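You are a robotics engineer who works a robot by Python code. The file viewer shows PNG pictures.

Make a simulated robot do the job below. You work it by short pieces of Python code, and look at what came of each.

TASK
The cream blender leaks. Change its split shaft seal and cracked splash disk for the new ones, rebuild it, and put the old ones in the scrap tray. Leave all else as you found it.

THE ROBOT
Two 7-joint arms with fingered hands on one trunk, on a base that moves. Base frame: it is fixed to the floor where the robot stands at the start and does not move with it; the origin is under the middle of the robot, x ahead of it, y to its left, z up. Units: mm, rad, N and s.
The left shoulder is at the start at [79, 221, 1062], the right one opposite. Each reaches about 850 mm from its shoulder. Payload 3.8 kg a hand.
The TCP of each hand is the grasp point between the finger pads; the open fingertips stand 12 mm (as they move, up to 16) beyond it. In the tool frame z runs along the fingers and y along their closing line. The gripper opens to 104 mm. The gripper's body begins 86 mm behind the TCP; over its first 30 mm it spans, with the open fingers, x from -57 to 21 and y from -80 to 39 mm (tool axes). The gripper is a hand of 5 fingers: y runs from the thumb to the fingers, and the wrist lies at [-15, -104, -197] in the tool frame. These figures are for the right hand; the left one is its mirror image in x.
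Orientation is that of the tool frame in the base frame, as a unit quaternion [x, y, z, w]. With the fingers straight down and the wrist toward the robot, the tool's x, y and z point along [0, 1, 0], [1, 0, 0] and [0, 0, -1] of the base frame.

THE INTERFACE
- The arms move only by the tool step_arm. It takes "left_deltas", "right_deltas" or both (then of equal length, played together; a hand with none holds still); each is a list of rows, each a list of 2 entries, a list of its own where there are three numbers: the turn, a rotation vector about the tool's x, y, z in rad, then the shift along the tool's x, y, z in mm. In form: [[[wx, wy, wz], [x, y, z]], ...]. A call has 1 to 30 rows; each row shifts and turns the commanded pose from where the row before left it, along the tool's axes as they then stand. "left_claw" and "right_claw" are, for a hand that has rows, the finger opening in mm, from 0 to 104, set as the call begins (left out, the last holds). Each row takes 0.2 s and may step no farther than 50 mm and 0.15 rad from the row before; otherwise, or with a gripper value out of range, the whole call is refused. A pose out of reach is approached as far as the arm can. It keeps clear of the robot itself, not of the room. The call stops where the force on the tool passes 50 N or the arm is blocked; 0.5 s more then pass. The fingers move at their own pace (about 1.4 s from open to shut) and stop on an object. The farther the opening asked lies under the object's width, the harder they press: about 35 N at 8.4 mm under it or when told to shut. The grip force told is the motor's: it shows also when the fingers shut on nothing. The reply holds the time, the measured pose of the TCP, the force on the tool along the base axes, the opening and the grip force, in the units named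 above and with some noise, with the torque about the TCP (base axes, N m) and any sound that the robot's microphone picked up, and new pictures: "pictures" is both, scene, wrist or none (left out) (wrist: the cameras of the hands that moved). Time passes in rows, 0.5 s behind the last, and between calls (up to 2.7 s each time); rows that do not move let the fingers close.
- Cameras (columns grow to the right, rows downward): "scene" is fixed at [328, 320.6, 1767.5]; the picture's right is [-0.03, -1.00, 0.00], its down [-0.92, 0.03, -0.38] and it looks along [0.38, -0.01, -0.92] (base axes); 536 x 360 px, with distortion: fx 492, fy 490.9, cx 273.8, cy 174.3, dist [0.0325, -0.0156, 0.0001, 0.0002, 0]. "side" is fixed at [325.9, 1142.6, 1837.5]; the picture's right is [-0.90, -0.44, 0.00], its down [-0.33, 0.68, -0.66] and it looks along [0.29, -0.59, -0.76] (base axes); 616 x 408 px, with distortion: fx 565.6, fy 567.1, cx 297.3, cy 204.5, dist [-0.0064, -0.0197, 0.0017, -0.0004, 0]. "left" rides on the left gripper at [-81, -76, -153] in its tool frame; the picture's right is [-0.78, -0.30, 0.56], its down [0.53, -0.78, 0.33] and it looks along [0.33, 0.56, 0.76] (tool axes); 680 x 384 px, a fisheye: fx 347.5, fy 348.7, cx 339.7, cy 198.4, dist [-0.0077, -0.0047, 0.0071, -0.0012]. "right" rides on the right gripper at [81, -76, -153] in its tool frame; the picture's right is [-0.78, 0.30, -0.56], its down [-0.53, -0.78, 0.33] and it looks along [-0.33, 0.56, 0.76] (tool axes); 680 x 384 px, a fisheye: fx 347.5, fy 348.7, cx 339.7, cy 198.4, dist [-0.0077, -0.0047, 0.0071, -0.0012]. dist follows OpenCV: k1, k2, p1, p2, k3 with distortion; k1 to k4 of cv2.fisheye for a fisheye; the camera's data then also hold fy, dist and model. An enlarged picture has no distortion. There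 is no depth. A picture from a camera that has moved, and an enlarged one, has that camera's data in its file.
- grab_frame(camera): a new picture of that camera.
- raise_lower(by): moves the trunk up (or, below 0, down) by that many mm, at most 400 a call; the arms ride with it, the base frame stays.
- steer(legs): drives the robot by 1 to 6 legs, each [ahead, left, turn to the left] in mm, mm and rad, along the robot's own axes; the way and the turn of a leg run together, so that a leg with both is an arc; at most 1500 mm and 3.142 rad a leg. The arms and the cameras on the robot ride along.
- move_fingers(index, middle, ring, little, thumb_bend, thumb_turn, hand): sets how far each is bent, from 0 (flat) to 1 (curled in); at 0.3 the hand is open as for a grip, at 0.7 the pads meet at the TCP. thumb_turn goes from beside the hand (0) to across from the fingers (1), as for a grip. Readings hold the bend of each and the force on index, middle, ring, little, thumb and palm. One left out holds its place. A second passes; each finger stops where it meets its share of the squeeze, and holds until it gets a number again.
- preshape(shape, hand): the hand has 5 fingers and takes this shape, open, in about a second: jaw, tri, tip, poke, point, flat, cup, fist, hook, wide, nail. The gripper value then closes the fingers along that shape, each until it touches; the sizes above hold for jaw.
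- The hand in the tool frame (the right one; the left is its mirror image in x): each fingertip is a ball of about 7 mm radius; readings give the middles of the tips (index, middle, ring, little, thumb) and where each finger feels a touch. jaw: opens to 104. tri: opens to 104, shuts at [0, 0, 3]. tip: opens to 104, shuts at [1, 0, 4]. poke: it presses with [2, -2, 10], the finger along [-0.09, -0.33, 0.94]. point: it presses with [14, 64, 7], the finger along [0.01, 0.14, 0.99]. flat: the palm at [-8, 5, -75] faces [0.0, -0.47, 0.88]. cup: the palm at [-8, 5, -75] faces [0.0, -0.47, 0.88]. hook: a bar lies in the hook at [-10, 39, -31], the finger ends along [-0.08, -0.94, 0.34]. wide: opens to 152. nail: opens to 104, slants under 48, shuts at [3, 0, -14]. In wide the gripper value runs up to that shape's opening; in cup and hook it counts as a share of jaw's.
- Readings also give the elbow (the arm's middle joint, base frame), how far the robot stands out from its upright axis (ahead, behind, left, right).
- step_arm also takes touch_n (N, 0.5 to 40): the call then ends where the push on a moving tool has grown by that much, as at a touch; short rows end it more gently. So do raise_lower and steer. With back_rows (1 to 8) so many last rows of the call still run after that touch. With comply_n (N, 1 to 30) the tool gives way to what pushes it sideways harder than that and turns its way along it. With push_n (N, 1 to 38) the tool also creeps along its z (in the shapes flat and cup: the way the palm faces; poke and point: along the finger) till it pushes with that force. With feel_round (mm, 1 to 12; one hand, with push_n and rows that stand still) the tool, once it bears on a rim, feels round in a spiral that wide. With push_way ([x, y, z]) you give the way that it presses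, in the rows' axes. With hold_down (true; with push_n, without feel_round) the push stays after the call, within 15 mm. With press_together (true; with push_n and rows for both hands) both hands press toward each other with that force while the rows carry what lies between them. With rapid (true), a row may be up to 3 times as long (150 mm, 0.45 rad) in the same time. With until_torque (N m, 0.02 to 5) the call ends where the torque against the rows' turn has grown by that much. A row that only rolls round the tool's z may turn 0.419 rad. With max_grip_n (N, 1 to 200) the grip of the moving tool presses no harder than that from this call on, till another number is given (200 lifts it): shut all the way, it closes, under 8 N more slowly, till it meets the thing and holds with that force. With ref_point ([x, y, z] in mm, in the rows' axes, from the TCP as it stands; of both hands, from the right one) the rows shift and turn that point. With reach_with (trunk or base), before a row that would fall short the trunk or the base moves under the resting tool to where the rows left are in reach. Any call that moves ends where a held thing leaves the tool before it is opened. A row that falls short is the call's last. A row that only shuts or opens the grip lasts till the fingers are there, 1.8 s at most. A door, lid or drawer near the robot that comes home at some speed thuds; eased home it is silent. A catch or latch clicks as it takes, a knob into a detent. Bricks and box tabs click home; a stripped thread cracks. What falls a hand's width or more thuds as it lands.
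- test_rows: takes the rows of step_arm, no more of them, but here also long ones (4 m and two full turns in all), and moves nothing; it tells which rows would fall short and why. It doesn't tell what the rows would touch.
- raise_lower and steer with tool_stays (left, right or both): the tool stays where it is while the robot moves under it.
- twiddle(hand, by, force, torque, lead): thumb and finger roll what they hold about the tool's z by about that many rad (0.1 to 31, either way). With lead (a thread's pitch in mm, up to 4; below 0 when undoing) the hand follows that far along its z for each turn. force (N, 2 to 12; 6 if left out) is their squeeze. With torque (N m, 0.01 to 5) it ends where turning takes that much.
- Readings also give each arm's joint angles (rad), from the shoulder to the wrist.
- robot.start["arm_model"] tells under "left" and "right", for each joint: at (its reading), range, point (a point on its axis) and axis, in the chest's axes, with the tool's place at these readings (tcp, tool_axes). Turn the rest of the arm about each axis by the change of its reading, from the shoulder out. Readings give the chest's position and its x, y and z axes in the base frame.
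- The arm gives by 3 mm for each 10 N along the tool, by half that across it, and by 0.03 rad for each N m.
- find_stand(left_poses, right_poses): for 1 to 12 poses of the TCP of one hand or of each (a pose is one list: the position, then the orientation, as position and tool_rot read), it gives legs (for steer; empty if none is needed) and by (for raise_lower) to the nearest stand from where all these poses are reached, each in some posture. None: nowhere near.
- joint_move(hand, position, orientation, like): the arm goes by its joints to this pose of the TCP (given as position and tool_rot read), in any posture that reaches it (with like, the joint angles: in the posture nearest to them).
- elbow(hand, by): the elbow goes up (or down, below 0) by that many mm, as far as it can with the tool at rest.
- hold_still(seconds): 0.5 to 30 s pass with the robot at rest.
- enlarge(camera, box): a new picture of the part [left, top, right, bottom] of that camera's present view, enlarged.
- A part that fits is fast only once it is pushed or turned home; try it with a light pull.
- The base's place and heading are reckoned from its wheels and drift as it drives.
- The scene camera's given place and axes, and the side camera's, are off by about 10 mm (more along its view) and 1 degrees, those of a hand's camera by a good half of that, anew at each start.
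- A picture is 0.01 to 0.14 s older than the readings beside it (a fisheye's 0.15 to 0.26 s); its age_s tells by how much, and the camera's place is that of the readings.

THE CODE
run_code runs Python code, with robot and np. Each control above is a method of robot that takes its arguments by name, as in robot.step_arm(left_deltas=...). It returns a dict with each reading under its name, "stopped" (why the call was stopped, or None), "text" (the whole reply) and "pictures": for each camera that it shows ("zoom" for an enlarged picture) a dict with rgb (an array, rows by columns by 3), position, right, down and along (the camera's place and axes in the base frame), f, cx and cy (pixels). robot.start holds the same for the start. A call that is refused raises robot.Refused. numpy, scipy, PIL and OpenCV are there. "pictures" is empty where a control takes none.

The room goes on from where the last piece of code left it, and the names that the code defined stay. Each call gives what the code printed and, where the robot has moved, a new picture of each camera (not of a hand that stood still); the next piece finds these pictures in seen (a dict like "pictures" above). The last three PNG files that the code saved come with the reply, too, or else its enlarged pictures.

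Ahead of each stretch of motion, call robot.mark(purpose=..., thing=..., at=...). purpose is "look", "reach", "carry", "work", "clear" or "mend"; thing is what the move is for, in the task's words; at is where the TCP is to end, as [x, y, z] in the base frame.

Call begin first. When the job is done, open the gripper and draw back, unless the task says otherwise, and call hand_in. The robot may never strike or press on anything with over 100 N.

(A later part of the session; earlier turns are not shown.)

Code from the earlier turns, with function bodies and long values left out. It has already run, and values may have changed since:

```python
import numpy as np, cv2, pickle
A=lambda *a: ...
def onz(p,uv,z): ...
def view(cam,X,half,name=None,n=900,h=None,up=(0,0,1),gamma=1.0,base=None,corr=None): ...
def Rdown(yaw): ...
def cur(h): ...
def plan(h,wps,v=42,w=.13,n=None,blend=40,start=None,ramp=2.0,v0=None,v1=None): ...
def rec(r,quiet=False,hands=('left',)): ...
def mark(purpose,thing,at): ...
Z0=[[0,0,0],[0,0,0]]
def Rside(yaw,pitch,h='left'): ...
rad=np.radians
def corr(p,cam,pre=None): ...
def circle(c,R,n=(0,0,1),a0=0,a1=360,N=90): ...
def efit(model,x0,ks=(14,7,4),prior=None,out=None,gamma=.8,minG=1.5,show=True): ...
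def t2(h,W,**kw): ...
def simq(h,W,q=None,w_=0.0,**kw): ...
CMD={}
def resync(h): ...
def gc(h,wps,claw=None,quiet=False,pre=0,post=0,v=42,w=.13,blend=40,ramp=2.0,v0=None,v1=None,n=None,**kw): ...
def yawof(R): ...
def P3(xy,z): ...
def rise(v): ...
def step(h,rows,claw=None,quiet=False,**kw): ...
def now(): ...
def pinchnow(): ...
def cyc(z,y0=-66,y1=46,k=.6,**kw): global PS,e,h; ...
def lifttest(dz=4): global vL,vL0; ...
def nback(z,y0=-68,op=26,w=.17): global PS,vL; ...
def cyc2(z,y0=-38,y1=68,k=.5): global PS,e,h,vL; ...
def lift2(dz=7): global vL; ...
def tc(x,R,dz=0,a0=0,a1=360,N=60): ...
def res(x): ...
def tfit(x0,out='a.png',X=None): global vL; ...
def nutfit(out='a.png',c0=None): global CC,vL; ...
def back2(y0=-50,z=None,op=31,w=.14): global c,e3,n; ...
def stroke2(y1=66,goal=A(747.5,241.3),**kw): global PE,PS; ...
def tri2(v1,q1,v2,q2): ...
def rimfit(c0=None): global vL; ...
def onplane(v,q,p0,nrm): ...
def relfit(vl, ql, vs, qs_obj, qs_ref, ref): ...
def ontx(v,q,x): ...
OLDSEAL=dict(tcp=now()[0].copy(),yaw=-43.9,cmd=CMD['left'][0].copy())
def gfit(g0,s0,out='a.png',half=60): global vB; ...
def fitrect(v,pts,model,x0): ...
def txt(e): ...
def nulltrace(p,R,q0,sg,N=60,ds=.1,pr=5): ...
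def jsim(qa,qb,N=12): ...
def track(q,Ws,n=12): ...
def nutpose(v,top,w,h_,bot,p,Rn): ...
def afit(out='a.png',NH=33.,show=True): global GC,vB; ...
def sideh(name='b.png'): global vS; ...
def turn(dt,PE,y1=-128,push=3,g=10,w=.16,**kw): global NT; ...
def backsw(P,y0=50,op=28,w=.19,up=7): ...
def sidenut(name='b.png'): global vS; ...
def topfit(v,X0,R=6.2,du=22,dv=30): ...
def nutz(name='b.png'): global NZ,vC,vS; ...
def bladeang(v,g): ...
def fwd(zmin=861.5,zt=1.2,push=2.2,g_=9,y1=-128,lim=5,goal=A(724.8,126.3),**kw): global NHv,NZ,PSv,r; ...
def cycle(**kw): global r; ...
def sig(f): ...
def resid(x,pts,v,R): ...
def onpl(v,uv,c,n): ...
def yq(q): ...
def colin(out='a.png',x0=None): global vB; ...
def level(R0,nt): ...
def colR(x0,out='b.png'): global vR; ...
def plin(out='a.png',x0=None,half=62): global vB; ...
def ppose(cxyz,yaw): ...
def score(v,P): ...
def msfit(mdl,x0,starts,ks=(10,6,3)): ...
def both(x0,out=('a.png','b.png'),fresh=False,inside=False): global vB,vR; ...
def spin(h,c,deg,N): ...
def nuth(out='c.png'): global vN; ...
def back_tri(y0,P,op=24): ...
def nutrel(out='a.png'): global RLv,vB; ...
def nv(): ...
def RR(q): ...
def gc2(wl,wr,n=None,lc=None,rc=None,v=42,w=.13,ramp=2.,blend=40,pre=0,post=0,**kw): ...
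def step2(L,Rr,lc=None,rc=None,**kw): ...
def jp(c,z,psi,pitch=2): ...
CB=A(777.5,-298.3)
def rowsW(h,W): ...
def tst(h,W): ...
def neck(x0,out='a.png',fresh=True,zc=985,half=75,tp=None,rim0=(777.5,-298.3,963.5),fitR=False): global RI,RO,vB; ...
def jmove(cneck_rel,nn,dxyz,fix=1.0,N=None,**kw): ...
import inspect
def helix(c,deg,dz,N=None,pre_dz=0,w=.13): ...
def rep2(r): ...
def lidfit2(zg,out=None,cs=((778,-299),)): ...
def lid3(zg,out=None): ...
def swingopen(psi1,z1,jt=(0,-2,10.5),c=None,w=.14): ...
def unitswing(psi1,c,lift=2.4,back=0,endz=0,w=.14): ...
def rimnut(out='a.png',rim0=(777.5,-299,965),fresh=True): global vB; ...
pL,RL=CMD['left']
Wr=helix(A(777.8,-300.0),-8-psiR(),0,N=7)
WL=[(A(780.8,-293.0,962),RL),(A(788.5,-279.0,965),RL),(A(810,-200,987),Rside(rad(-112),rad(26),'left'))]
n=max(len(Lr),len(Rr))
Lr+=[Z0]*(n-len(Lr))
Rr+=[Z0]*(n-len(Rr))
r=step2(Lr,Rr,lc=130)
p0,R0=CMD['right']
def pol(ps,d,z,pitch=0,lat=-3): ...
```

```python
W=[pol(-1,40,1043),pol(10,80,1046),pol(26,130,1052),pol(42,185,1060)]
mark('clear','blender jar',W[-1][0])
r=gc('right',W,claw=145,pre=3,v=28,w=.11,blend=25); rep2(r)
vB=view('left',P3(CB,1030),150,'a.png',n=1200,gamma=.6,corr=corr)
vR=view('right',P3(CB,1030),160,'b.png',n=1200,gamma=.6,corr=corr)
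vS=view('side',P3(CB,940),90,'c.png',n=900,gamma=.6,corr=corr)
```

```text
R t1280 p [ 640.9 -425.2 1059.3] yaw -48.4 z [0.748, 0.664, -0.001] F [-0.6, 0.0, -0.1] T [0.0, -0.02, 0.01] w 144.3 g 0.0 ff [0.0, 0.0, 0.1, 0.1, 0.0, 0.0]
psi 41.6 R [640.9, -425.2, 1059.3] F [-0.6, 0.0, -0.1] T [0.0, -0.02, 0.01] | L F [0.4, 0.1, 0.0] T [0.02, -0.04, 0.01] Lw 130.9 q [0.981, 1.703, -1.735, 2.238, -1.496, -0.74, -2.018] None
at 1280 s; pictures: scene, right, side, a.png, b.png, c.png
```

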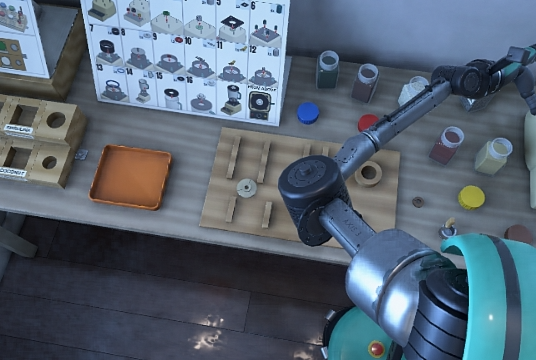

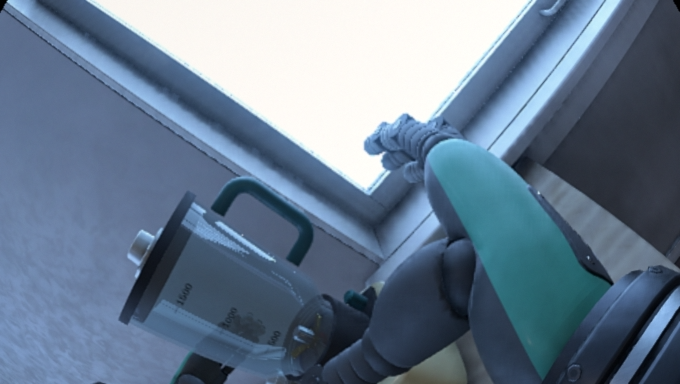

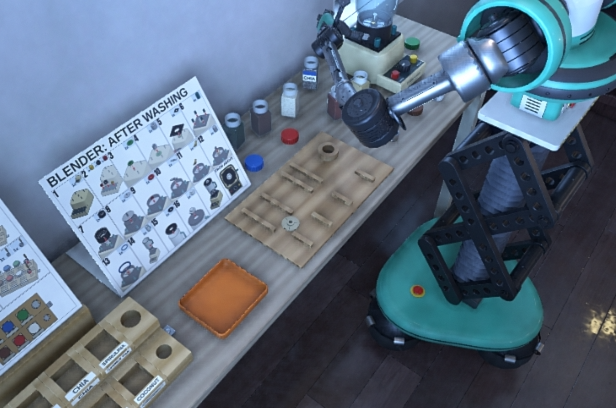

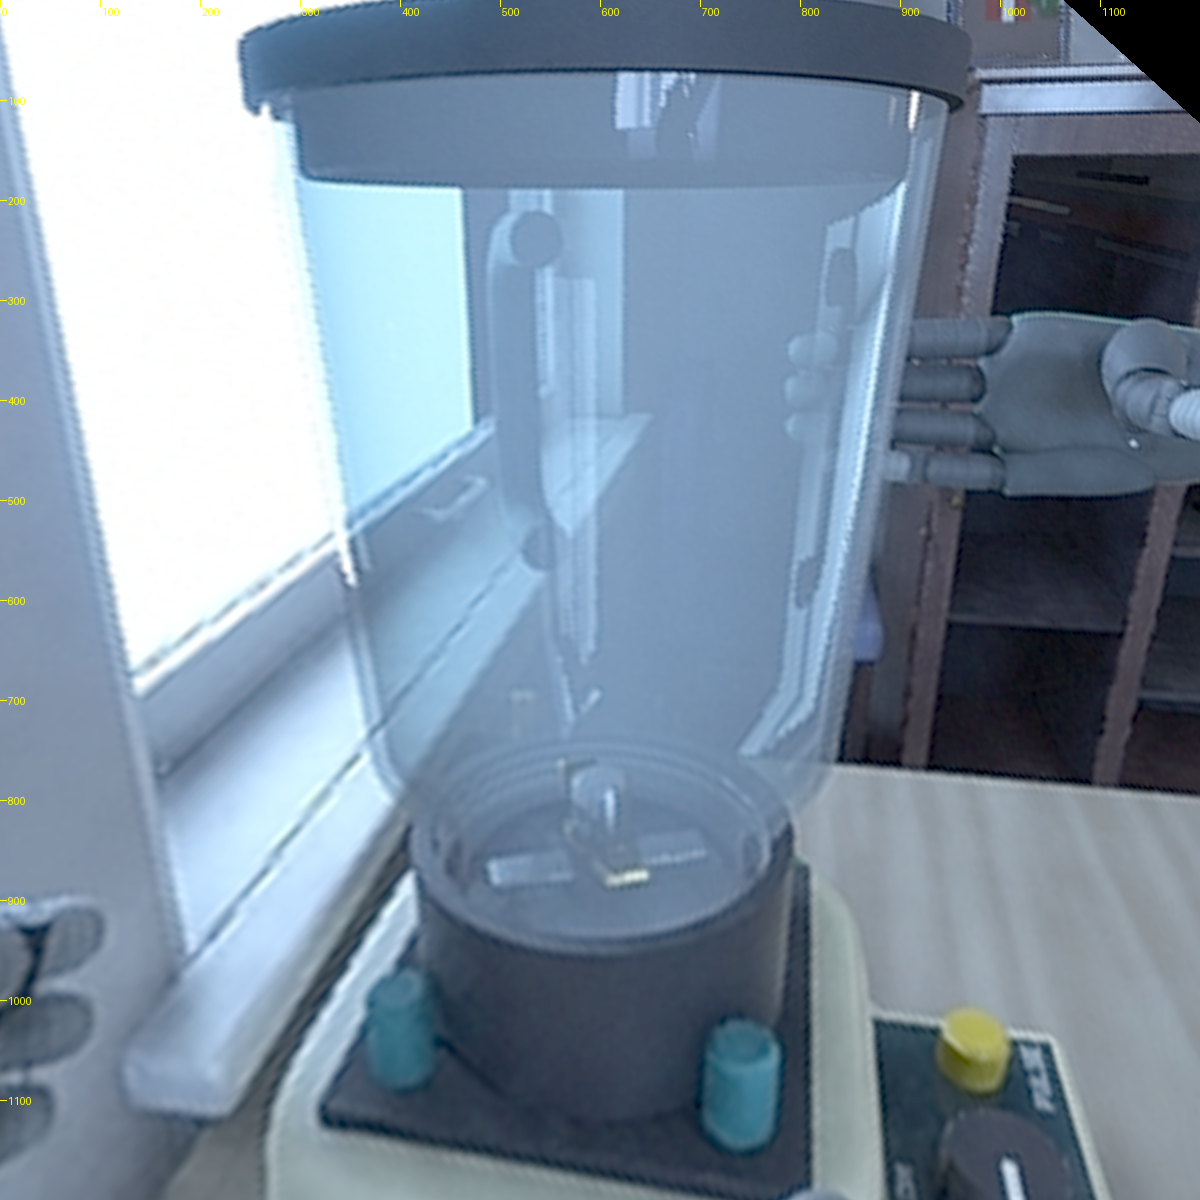

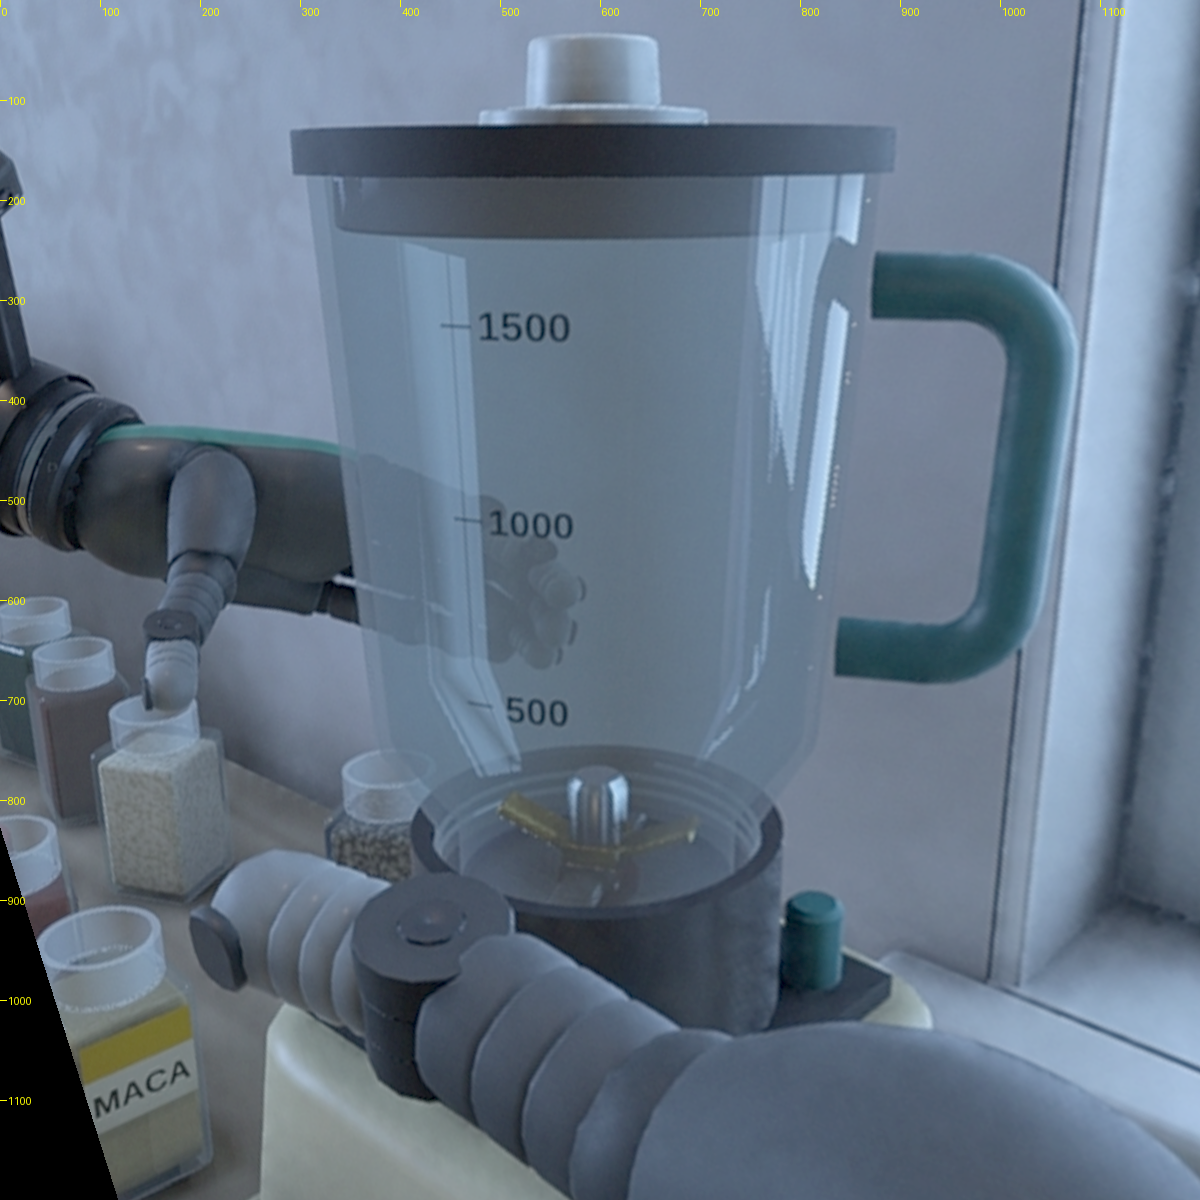

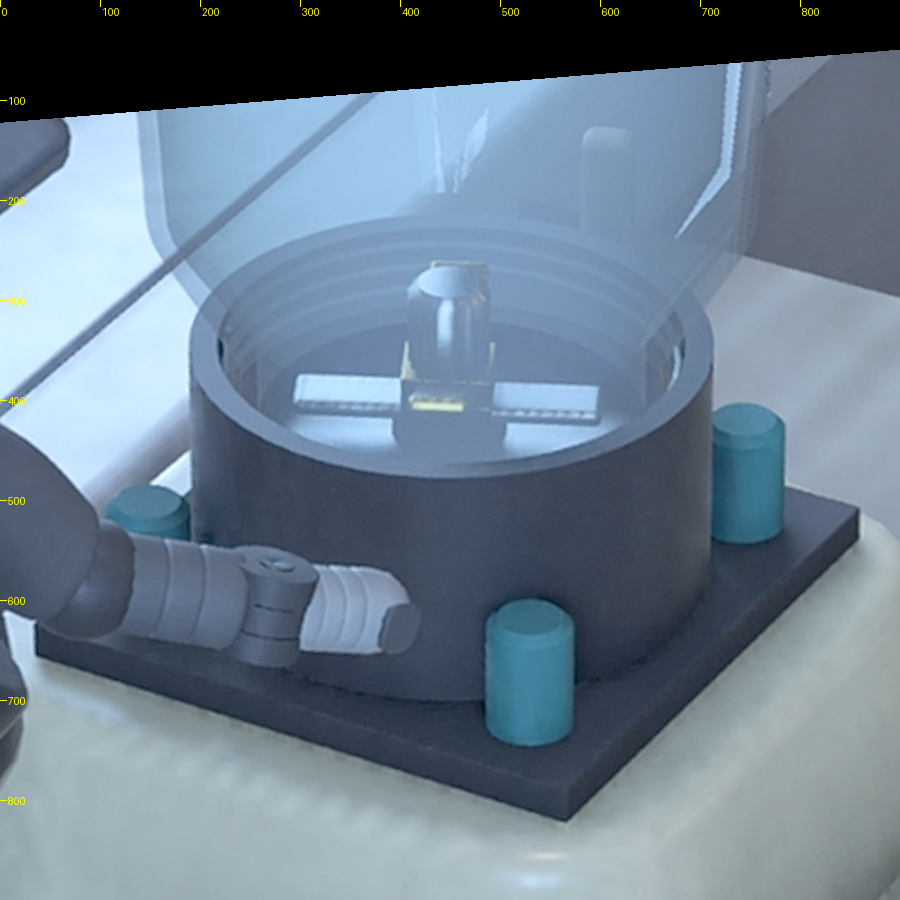

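```python
v1=view('scene',A(666,29.5,802),45,'a.png',n=700,corr=corr)
v2=view('scene',A(743,627,805),130,'b.png',n=900,corr=corr)
v3=view('side',A(743,627,805),130,'c.png',n=900,corr=corr)
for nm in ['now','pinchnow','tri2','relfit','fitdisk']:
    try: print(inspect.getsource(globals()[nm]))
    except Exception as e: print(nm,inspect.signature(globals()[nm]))
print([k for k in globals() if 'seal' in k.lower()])
```

```text
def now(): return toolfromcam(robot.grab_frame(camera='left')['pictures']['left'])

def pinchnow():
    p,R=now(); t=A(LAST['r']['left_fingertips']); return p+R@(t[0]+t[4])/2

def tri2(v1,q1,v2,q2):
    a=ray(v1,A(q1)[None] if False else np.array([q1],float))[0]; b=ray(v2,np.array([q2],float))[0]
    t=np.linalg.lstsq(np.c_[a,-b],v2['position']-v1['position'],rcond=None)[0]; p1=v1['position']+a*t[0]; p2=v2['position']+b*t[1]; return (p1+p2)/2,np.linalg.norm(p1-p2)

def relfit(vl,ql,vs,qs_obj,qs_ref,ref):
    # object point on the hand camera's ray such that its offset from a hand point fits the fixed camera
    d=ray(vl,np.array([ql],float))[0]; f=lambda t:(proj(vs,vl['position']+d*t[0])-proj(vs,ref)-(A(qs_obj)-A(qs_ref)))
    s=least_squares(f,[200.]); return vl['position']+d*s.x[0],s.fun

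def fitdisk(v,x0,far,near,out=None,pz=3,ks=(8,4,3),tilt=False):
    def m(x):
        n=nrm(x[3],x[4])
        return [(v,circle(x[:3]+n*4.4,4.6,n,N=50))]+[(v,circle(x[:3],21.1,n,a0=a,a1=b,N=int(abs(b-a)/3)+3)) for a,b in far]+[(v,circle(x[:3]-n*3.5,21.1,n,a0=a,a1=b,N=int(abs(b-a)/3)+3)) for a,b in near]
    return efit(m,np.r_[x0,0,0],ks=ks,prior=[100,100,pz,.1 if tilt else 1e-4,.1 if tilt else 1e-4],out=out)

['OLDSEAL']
at 1280 s; pictures: a.png, b.png, c.png
```

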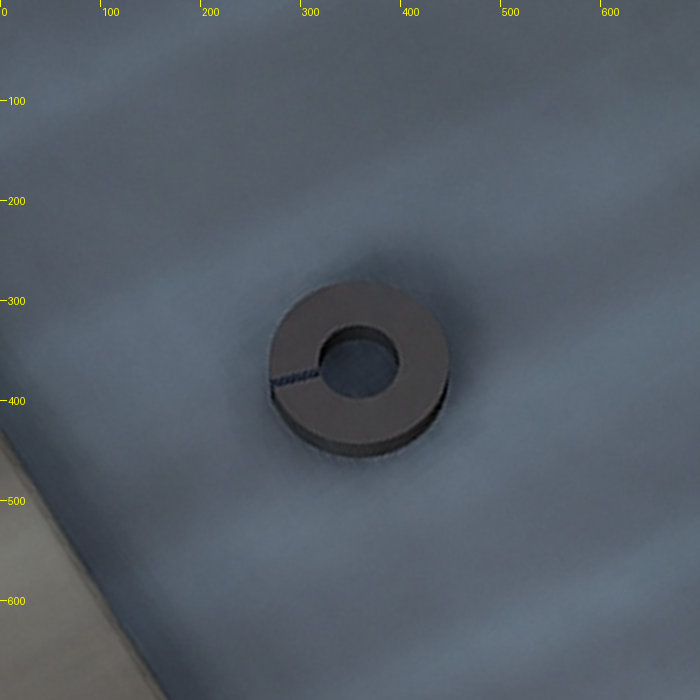

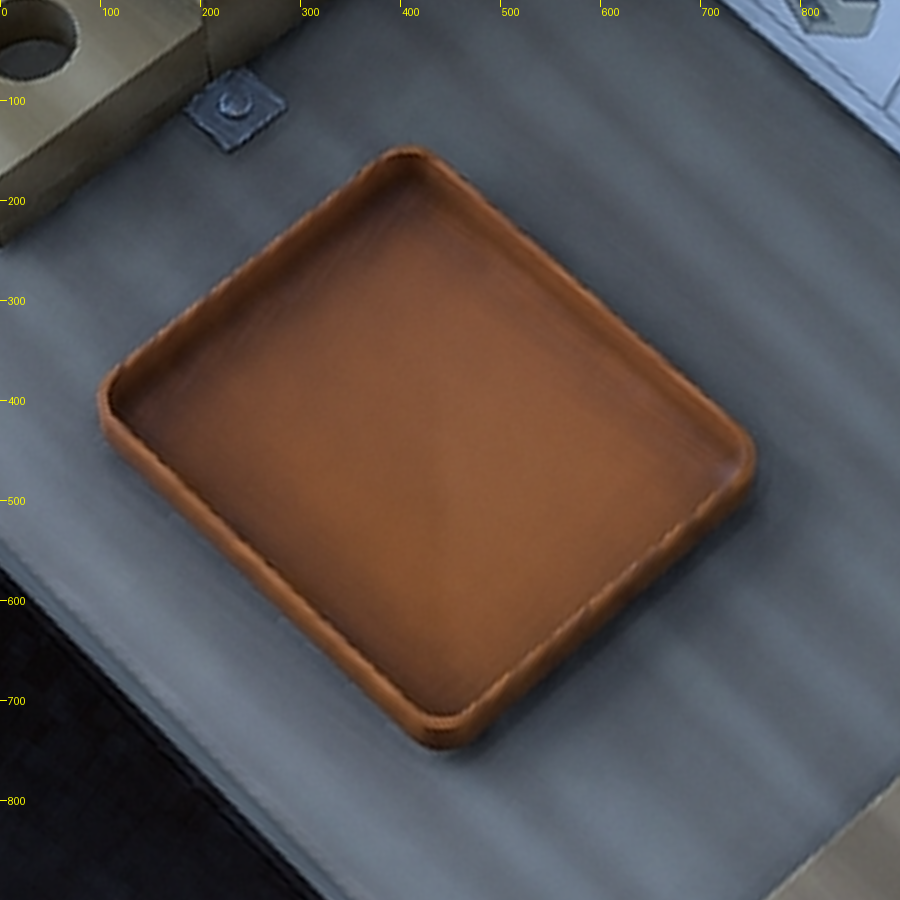

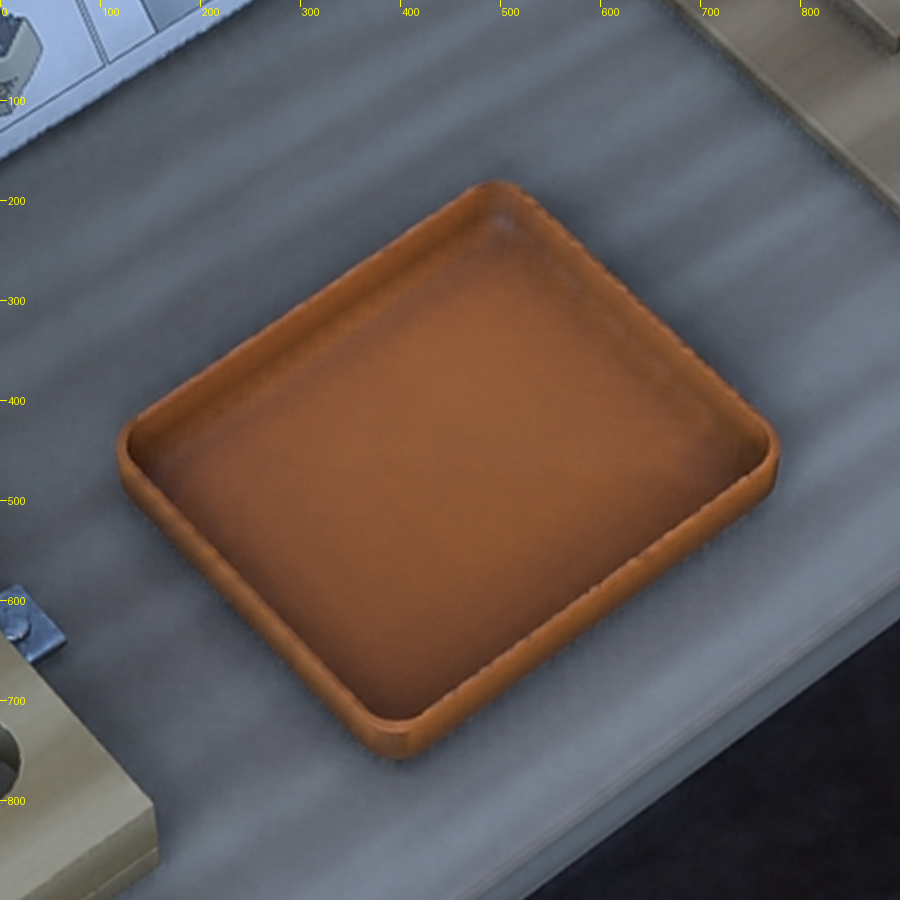

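```python
cs=onz(v1,np.array([[358,362.],[272,383]]),802.5); print(cs,np.degrees(np.arctan2(*(cs[1]-cs[0])[1::-1])),OLDSEAL)
for z in (812,816,820):
    print(z,onz(v2,np.array([[405,150],[102,398],[440,724],[753,455.]]),z)[:,:2].round(0).tolist(),onz(v3,np.array([[121,447],[398,726],[776,450],[498,185.]]),z)[:,:2].round(0).tolist())
SE=P3(cs[0][:2]+A(2.5,-1),802.5); print(SE)
Rs=Rdown(rad(-35))
pS=P3(SE[:2]-(Rs@A(-3,-.6,0))[:2],835)
W=[(A(790,-130,1000),Rside(rad(-116),rad(45),'left')),(A(700,5,945),Rside(rad(-124),rad(82),'left')),(P3(pS,870),Rs),(pS,Rs)]
print(t2('left',W,v=42,w=.13,blend=40)); print(simq('left',W,v=42,w=.13,blend=40)[::2])
print(Rside(rad(-125),rad(90),'left'),Rs)
```

```text
[[663.78  30.01 802.5 ]
 [668.86  40.24 802.5 ]] 63.595590838737095 {'tcp': array([668.32,  31.62, 794.66]), 'yaw': -43.9, 'cmd': array([667.1 ,  31.1 , 794.38])}
812 [[814.0, 695.0], [695.0, 716.0], [669.0, 577.0], [789.0, 553.0]] [[814.0, 690.0], [694.0, 710.0], [668.0, 571.0], [789.0, 548.0]]
816 [[812.0, 693.0], [693.0, 715.0], [668.0, 576.0], [788.0, 552.0]] [[812.0, 691.0], [692.0, 711.0], [666.0, 573.0], [787.0, 551.0]]
820 [[810.0, 692.0], [692.0, 713.0], [666.0, 575.0], [786.0, 551.0]] [[810.0, 693.0], [691.0, 713.0], [665.0, 576.0], [785.0, 553.0]]
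[666.28  29.01 802.5 ]
(13, 'every row is in reach')
[[ 0.79  0.69 -1.    1.57  1.73 -0.46  0.45  0.  ]
 [ 0.86  0.8  -1.07  1.69  1.58 -0.49  0.61  0.  ]
 [ 0.93  0.99 -1.13  1.91  1.34 -0.61  0.79  0.  ]
 [ 0.94  1.14 -1.17  2.1   1.14 -0.71  0.85  0.  ]
 [ 0.91  1.28 -1.21  2.28  0.91 -0.81  0.88  0.  ]
 [ 0.81  1.35 -1.29  2.38  0.6  -0.85  0.96  0.  ]
 [ 0.67  1.29 -1.38  2.31  0.28 -0.82  1.07  0.  ]]
[[ 0.57  0.82 -0.  ]
 [ 0.82 -0.57 -0.  ]
 [-0.    0.   -1.  ]] [[ 0.57  0.82  0.  ]
 [ 0.82 -0.57  0.  ]
 [ 0.    0.   -1.  ]]
at 1280 s; pictures: scene, side
```

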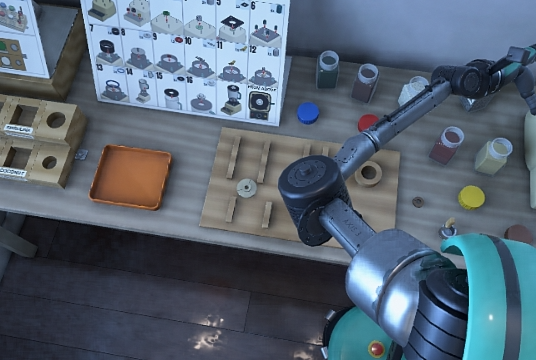

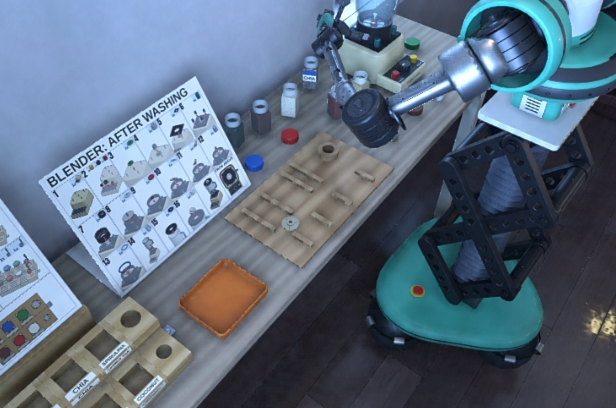

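```python
Rs=Rdown(rad(-38))
pS=P3(SE[:2]-(Rs@A(-3,-.6,0))[:2],812)
W=[(A(790,-130,1000),Rside(rad(-117),rad(45),'left')),(A(700,5,945),Rside(rad(-126),rad(82),'left')),(P3(pS,865),Rs),(pS,Rs)]
mark('reach','old split shaft seal',P3(pS,793))
r=rec(robot.preshape(shape='nail',hand='left'),hands=('left',))
r=gc('left',W,claw=33,v=42,w=.13,blend=40)
print(r['left_fingertips'],r['left_joint angles'],CMD['left'][0])
vl=view('left',SE,40,'a.png',n=1000,gamma=.7,corr=corr)
vs=view('scene',SE+A(0,0,5),45,'b.png',n=700,gamma=.7,corr=corr)
vd=view('side',SE+A(0,0,5),45,'c.png',n=700,gamma=.7,corr=corr)
```

```text
L t1281 p [ 814.5 -197.1  984.2] yaw -23.8 z [-0.363, -0.821, -0.44] F [-0.5, 0.1, 0.8] T [-0.02, -0.01, -0.03] w 98.3 g 0.1 ff [0.0, 0.1, 0.1, 0.1, 0.1, 0.0]
L t1285 p [681.4  38.8 808.6] yaw -39.7 z [-0.001, 0.002, -1.0] F [-0.3, 0.3, 0.2] T [0.01, 0.04, 0.03] w 33.0 g 0.0 ff [0.0, 0.0, 0.0, 0.0, 0.0, 0.0]
[[-1.9, 24.0, -13.7], [9.7, -4.4, -46.4], [24.2, -7.0, -55.1], [37.0, -7.3, -61.9], [-2.2, -24.7, -15.5]] [0.604, 1.253, -1.349, 2.173, 0.3, -0.679, 0.944] [668.6  31.  812. ]
at 1285 s; pictures: scene, left, side, a.png, b.png, c.png
```

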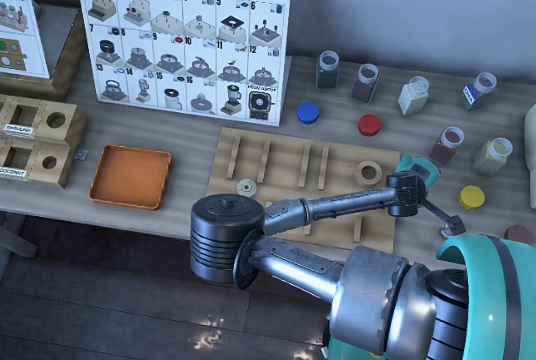

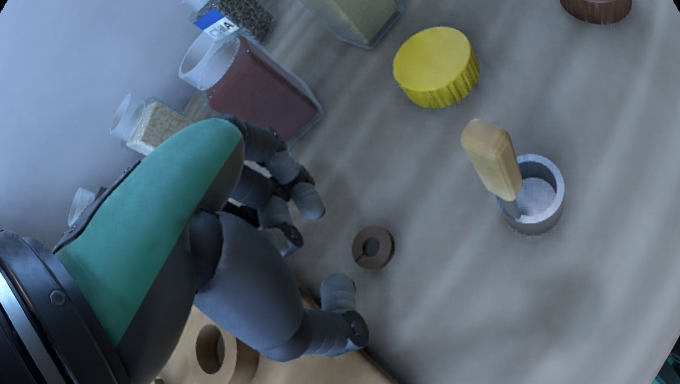

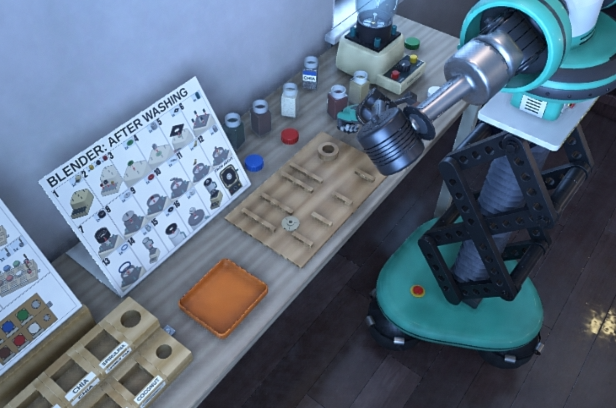

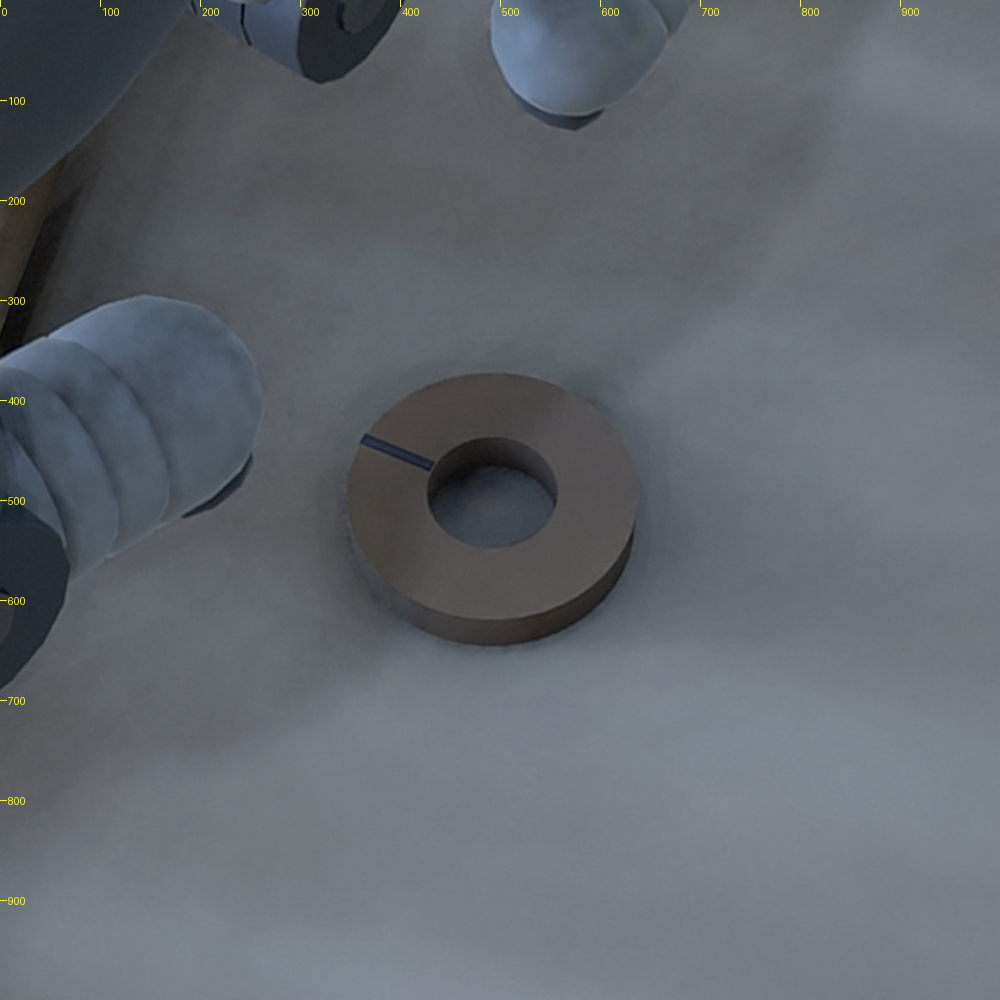

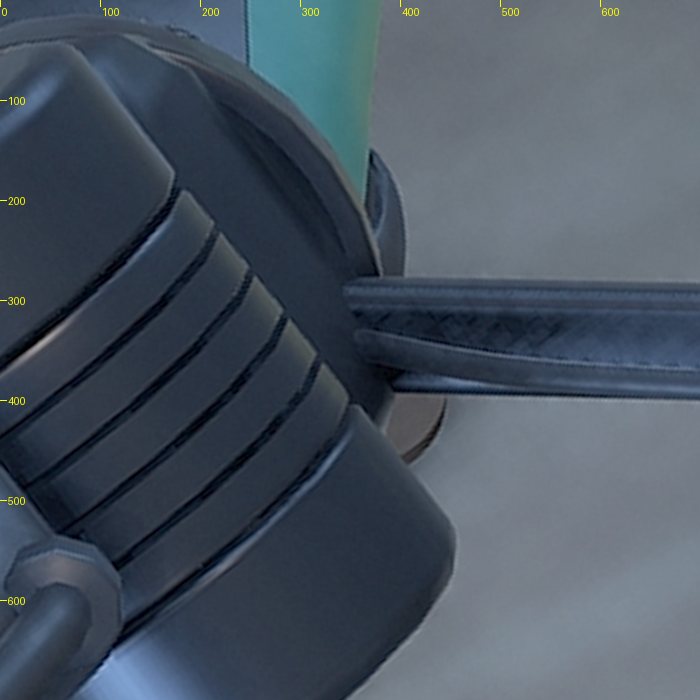

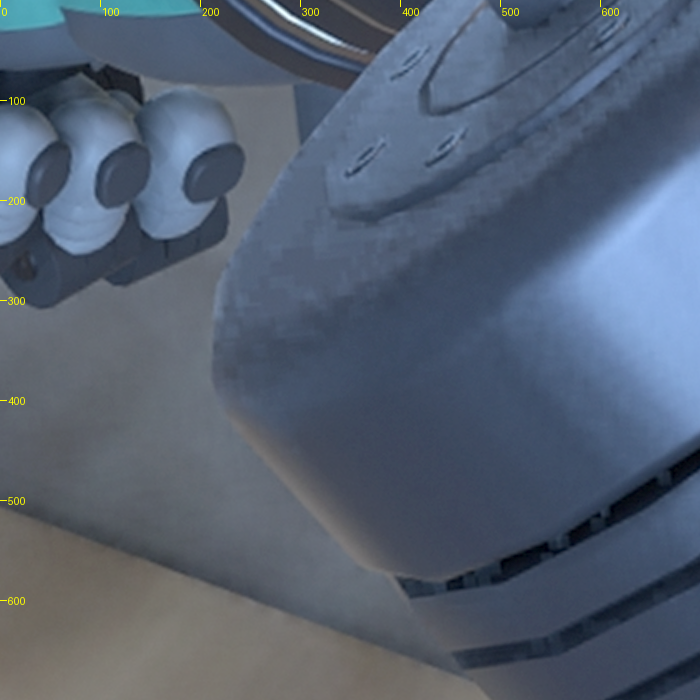

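```python
resync('left')
def fitseal(v,x0,out=None,pz=1.0):
    aL=np.degrees(np.arctan2(x0[1]-v['position'][1],x0[0]-v['position'][0]))
    m=lambda x:[(v,circle(x[:3],11.45,a0=aL-80,a1=aL+80,N=50)),(v,circle(x[:3]-A(0,0,4),11.45,a0=aL+110,a1=aL+250,N=45)),(v,circle(x[:3],5.1,a0=aL+100,a1=aL+260,N=25))]
    return efit(m,A(x0),ks=(14,7,4),prior=[100,100,pz],out=out)
c0=onz(vl,np.array([[493,492.]]),802.5)[0]; print(c0)
xs=fitseal(vl,c0,'a.png'); p,R=now(); print(xs,p,R.T@(xs-p),yawof(R))
```

```text
[666.98  29.53 802.5 ]
fit [664.84  29.62 805.89] n 120 med 0.30 inl 0.93
[664.84  29.62 805.89] [680.59  39.69 808.55] [-17.8   -5.7    2.63] -39.637300046319986
at 1285 s; pictures: a.png
```

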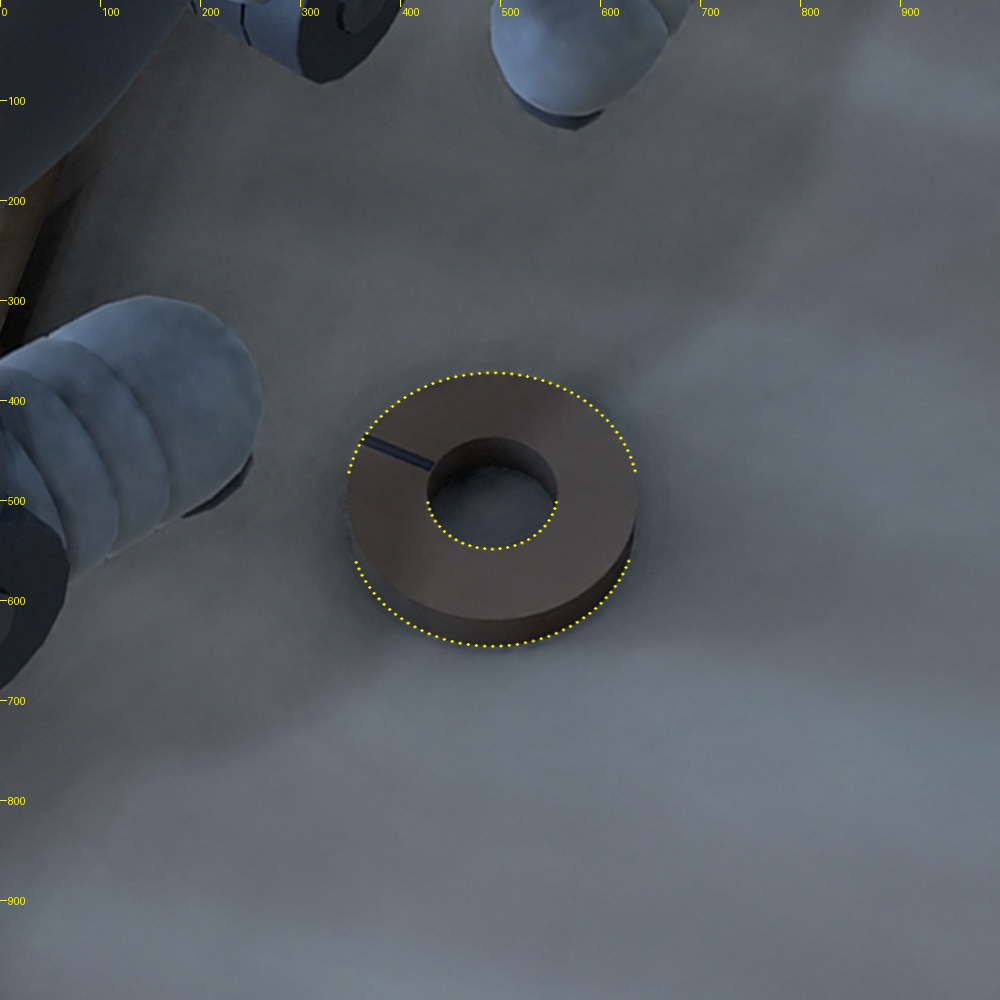

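```python
SE=A(666.6,29.4,802.5); pm,Rm=cur('left'); pn,_=now(); pm=(pm+pn)/2
tgt=P3(SE[:2]-(Rm@A(-3,-.6,0))[:2],799.5); d=tgt-pm; print(d)
p0,R0=CMD['left']
r=gc('left',[(p0+P3(d*.8,-2.5),R0),(p0+d,R0)],n=4,blend=6,post=1)
vl=view('left',SE,35,'a.png',n=1000,gamma=.7,corr=corr)
xs=fitseal(vl,SE,'a.png',pz=.02); p,R=now(); print(xs,p,R.T@(xs-p))
```

```text
[-12.02  -7.92  -9.08]
L t1286 p [668.4  28.8 799.4] yaw -39.7 z [-0.001, 0.002, -1.0] F [-0.3, -0.1, 0.5] T [0.02, 0.0, 0.0] w 33.0 g 0.1 ff [0.0, 0.0, 0.0, 0.0, 0.1, 0.1]
fit [664.19  29.94 805.79] n 115 med 0.55 inl 0.87
[664.19  29.94 805.79] [668.89  30.82 800.09] [-3.66 -3.08 -5.71]
at 1286 s; pictures: scene, left, side, a.png
```

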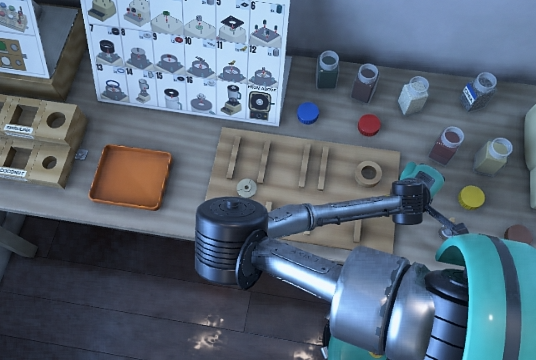

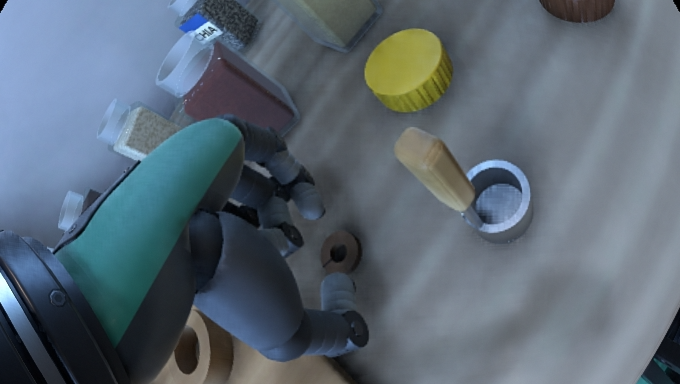

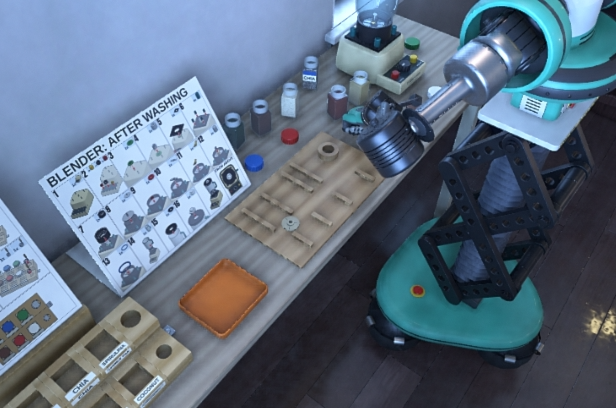

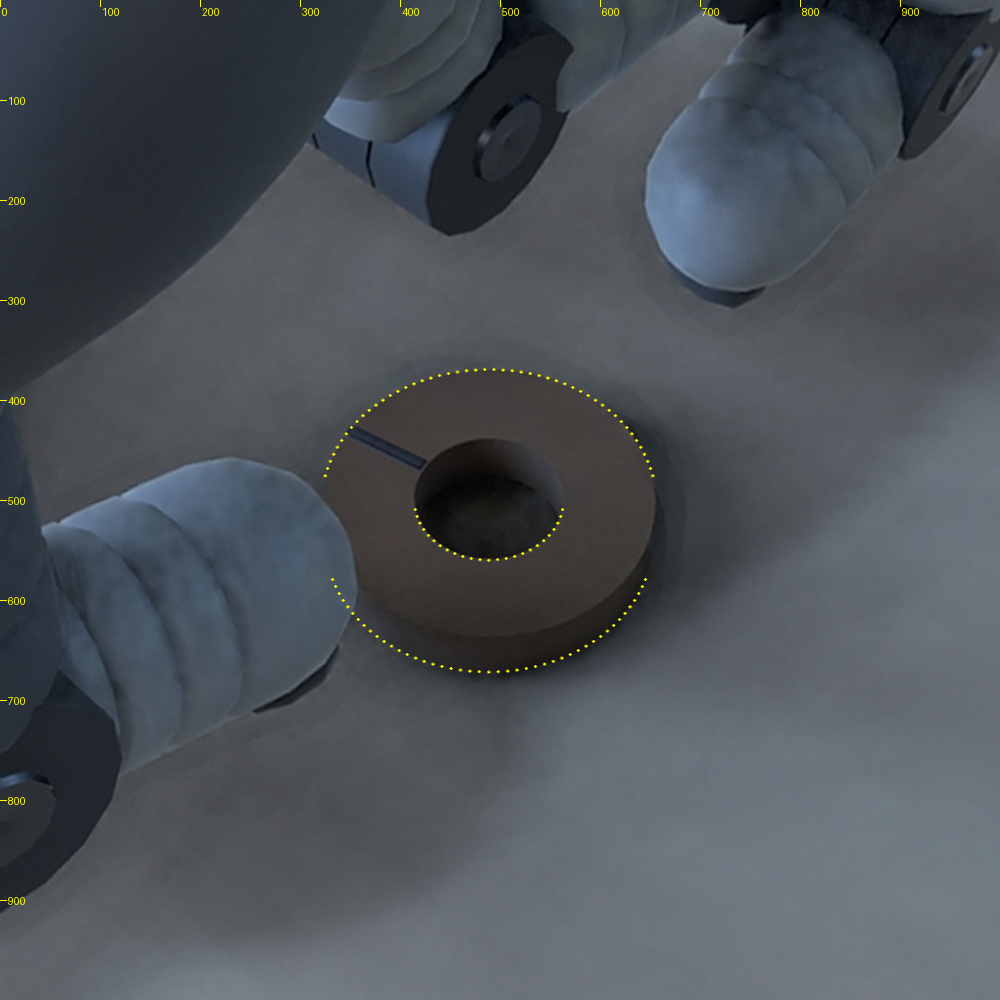

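```python
c0=onz(vl,np.array([[489,497.]]),802.5)[0]; print(c0,R.T@(c0-p))
p0,R0=CMD['left']; sh=R0@A(0,-.8,0)
r=step('left',rowsW('left',[(p0+sh*min(1,k/2)+A(0,0,-1.2*k),R0) for k in range(1,10)]),touch_n=2.5)
vl=view('left',SE,35,'a.png',n=900,gamma=.7,corr=corr)
p,R=now(); print(p, r['left_finger forces'])
```

```text
[666.75  30.15 802.5 ] [-1.87 -1.23 -2.42]
L t1288 p [668.5  31.  792.2] yaw -39.7 z [-0.001, 0.002, -1.0] F [0.2, -0.5, 1.6] T [0.01, -0.02, 0.04] w 33.2 g 0.1 ff [1.8, 0.1, 0.0, 0.0, 0.0, 0.1]
   stopped: stopped in row 9 (left hand): the force on the tool changed by as much as was asked; the commanded pose now lies on the row's line, as far along as the tool got []
[667.71  31.74 793.35] [1.8, 0.1, 0.0, 0.0, 0.0, 0.1]
at 1288 s; pictures: scene, left, side, a.png
```

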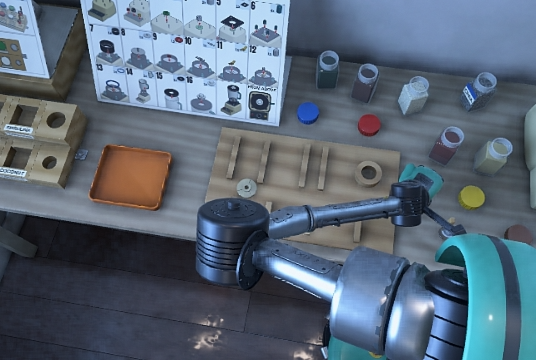

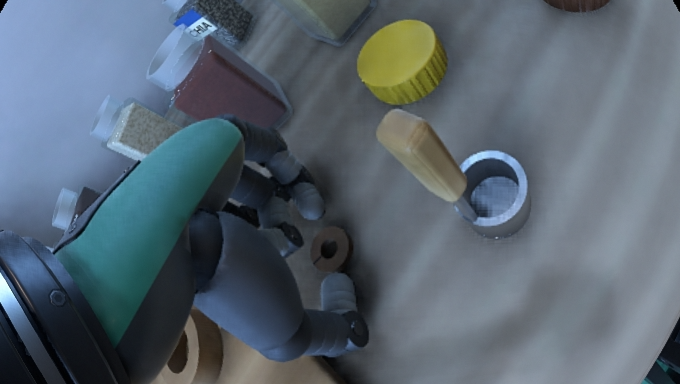

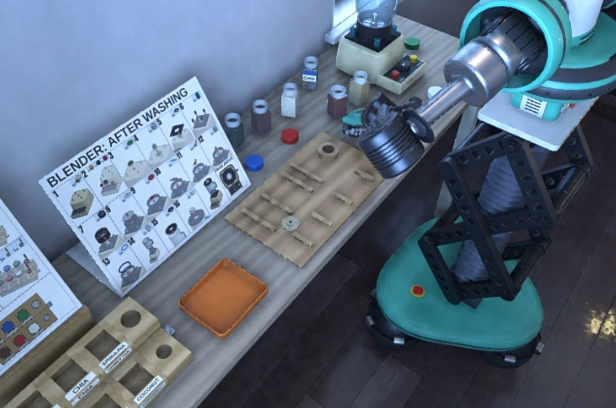

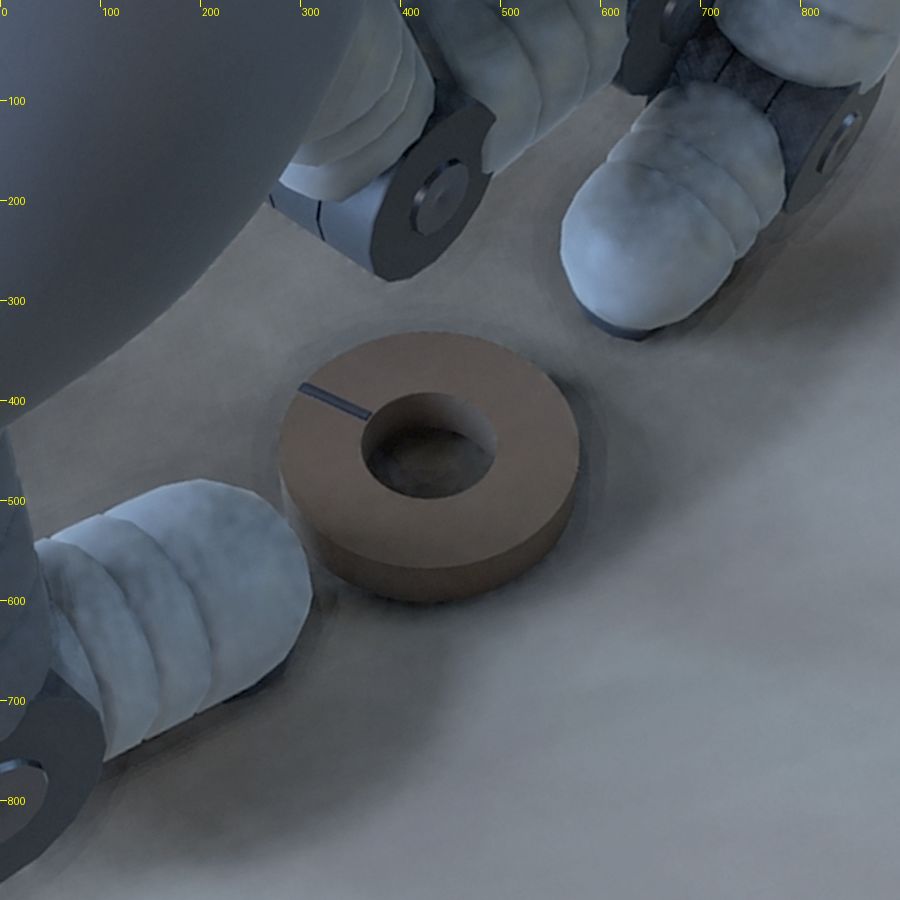

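```python
c0=onz(vl,np.array([[429,446.]]),802.5)[0]; print(c0,R.T@(c0-p))
r=step('left',[Z0]*4,0,max_grip_n=5,push_n=3)
print(r['left_fingertips'],r.get('left_touch'))
if 15<r['left_gripper_width']<28:
    mark('carry','old split shaft seal',[746,655,797])
    p0,R0=CMD['left']
    r=step('left',rowsW('left',[(p0+A(0,0,z),R0) for z in (2,6,12,18)]))
vl=view('left',pinchnow(),35,'a.png',n=900,gamma=.7,corr=corr)
```

```text
[666.82  31.02 802.5 ] [-1.11 -0.22 -9.15]
L t1290 p [668.6  31.  792.7] yaw -39.7 z [-0.001, 0.002, -1.0] F [-1.3, 0.7, 3.6] T [-0.01, 0.0, -0.03] w 15.5 g 4.8 ff [7.0, 0.1, 0.0, 0.0, 6.7, 0.0]
[[-3.0, 15.7, -13.3], [9.1, -2.8, -55.7], [24.6, -6.4, -63.1], [35.8, -6.4, -68.4], [-3.0, -17.3, -15.4]] [[-1.4, 10.2, -7.3], None, None, None, [-3.5, -12.0, -10.2]]
L t1292 p [668.2  30.9 809.4] yaw -39.7 z [-0.001, 0.002, -1.0] F [0.4, 0.9, -0.1] T [0.0, 0.0, 0.03] w 14.9 g 4.7 ff [4.8, 0.0, 0.0, 0.0, 4.6, 0.0]
at 1292 s; pictures: scene, left, side, a.png
```

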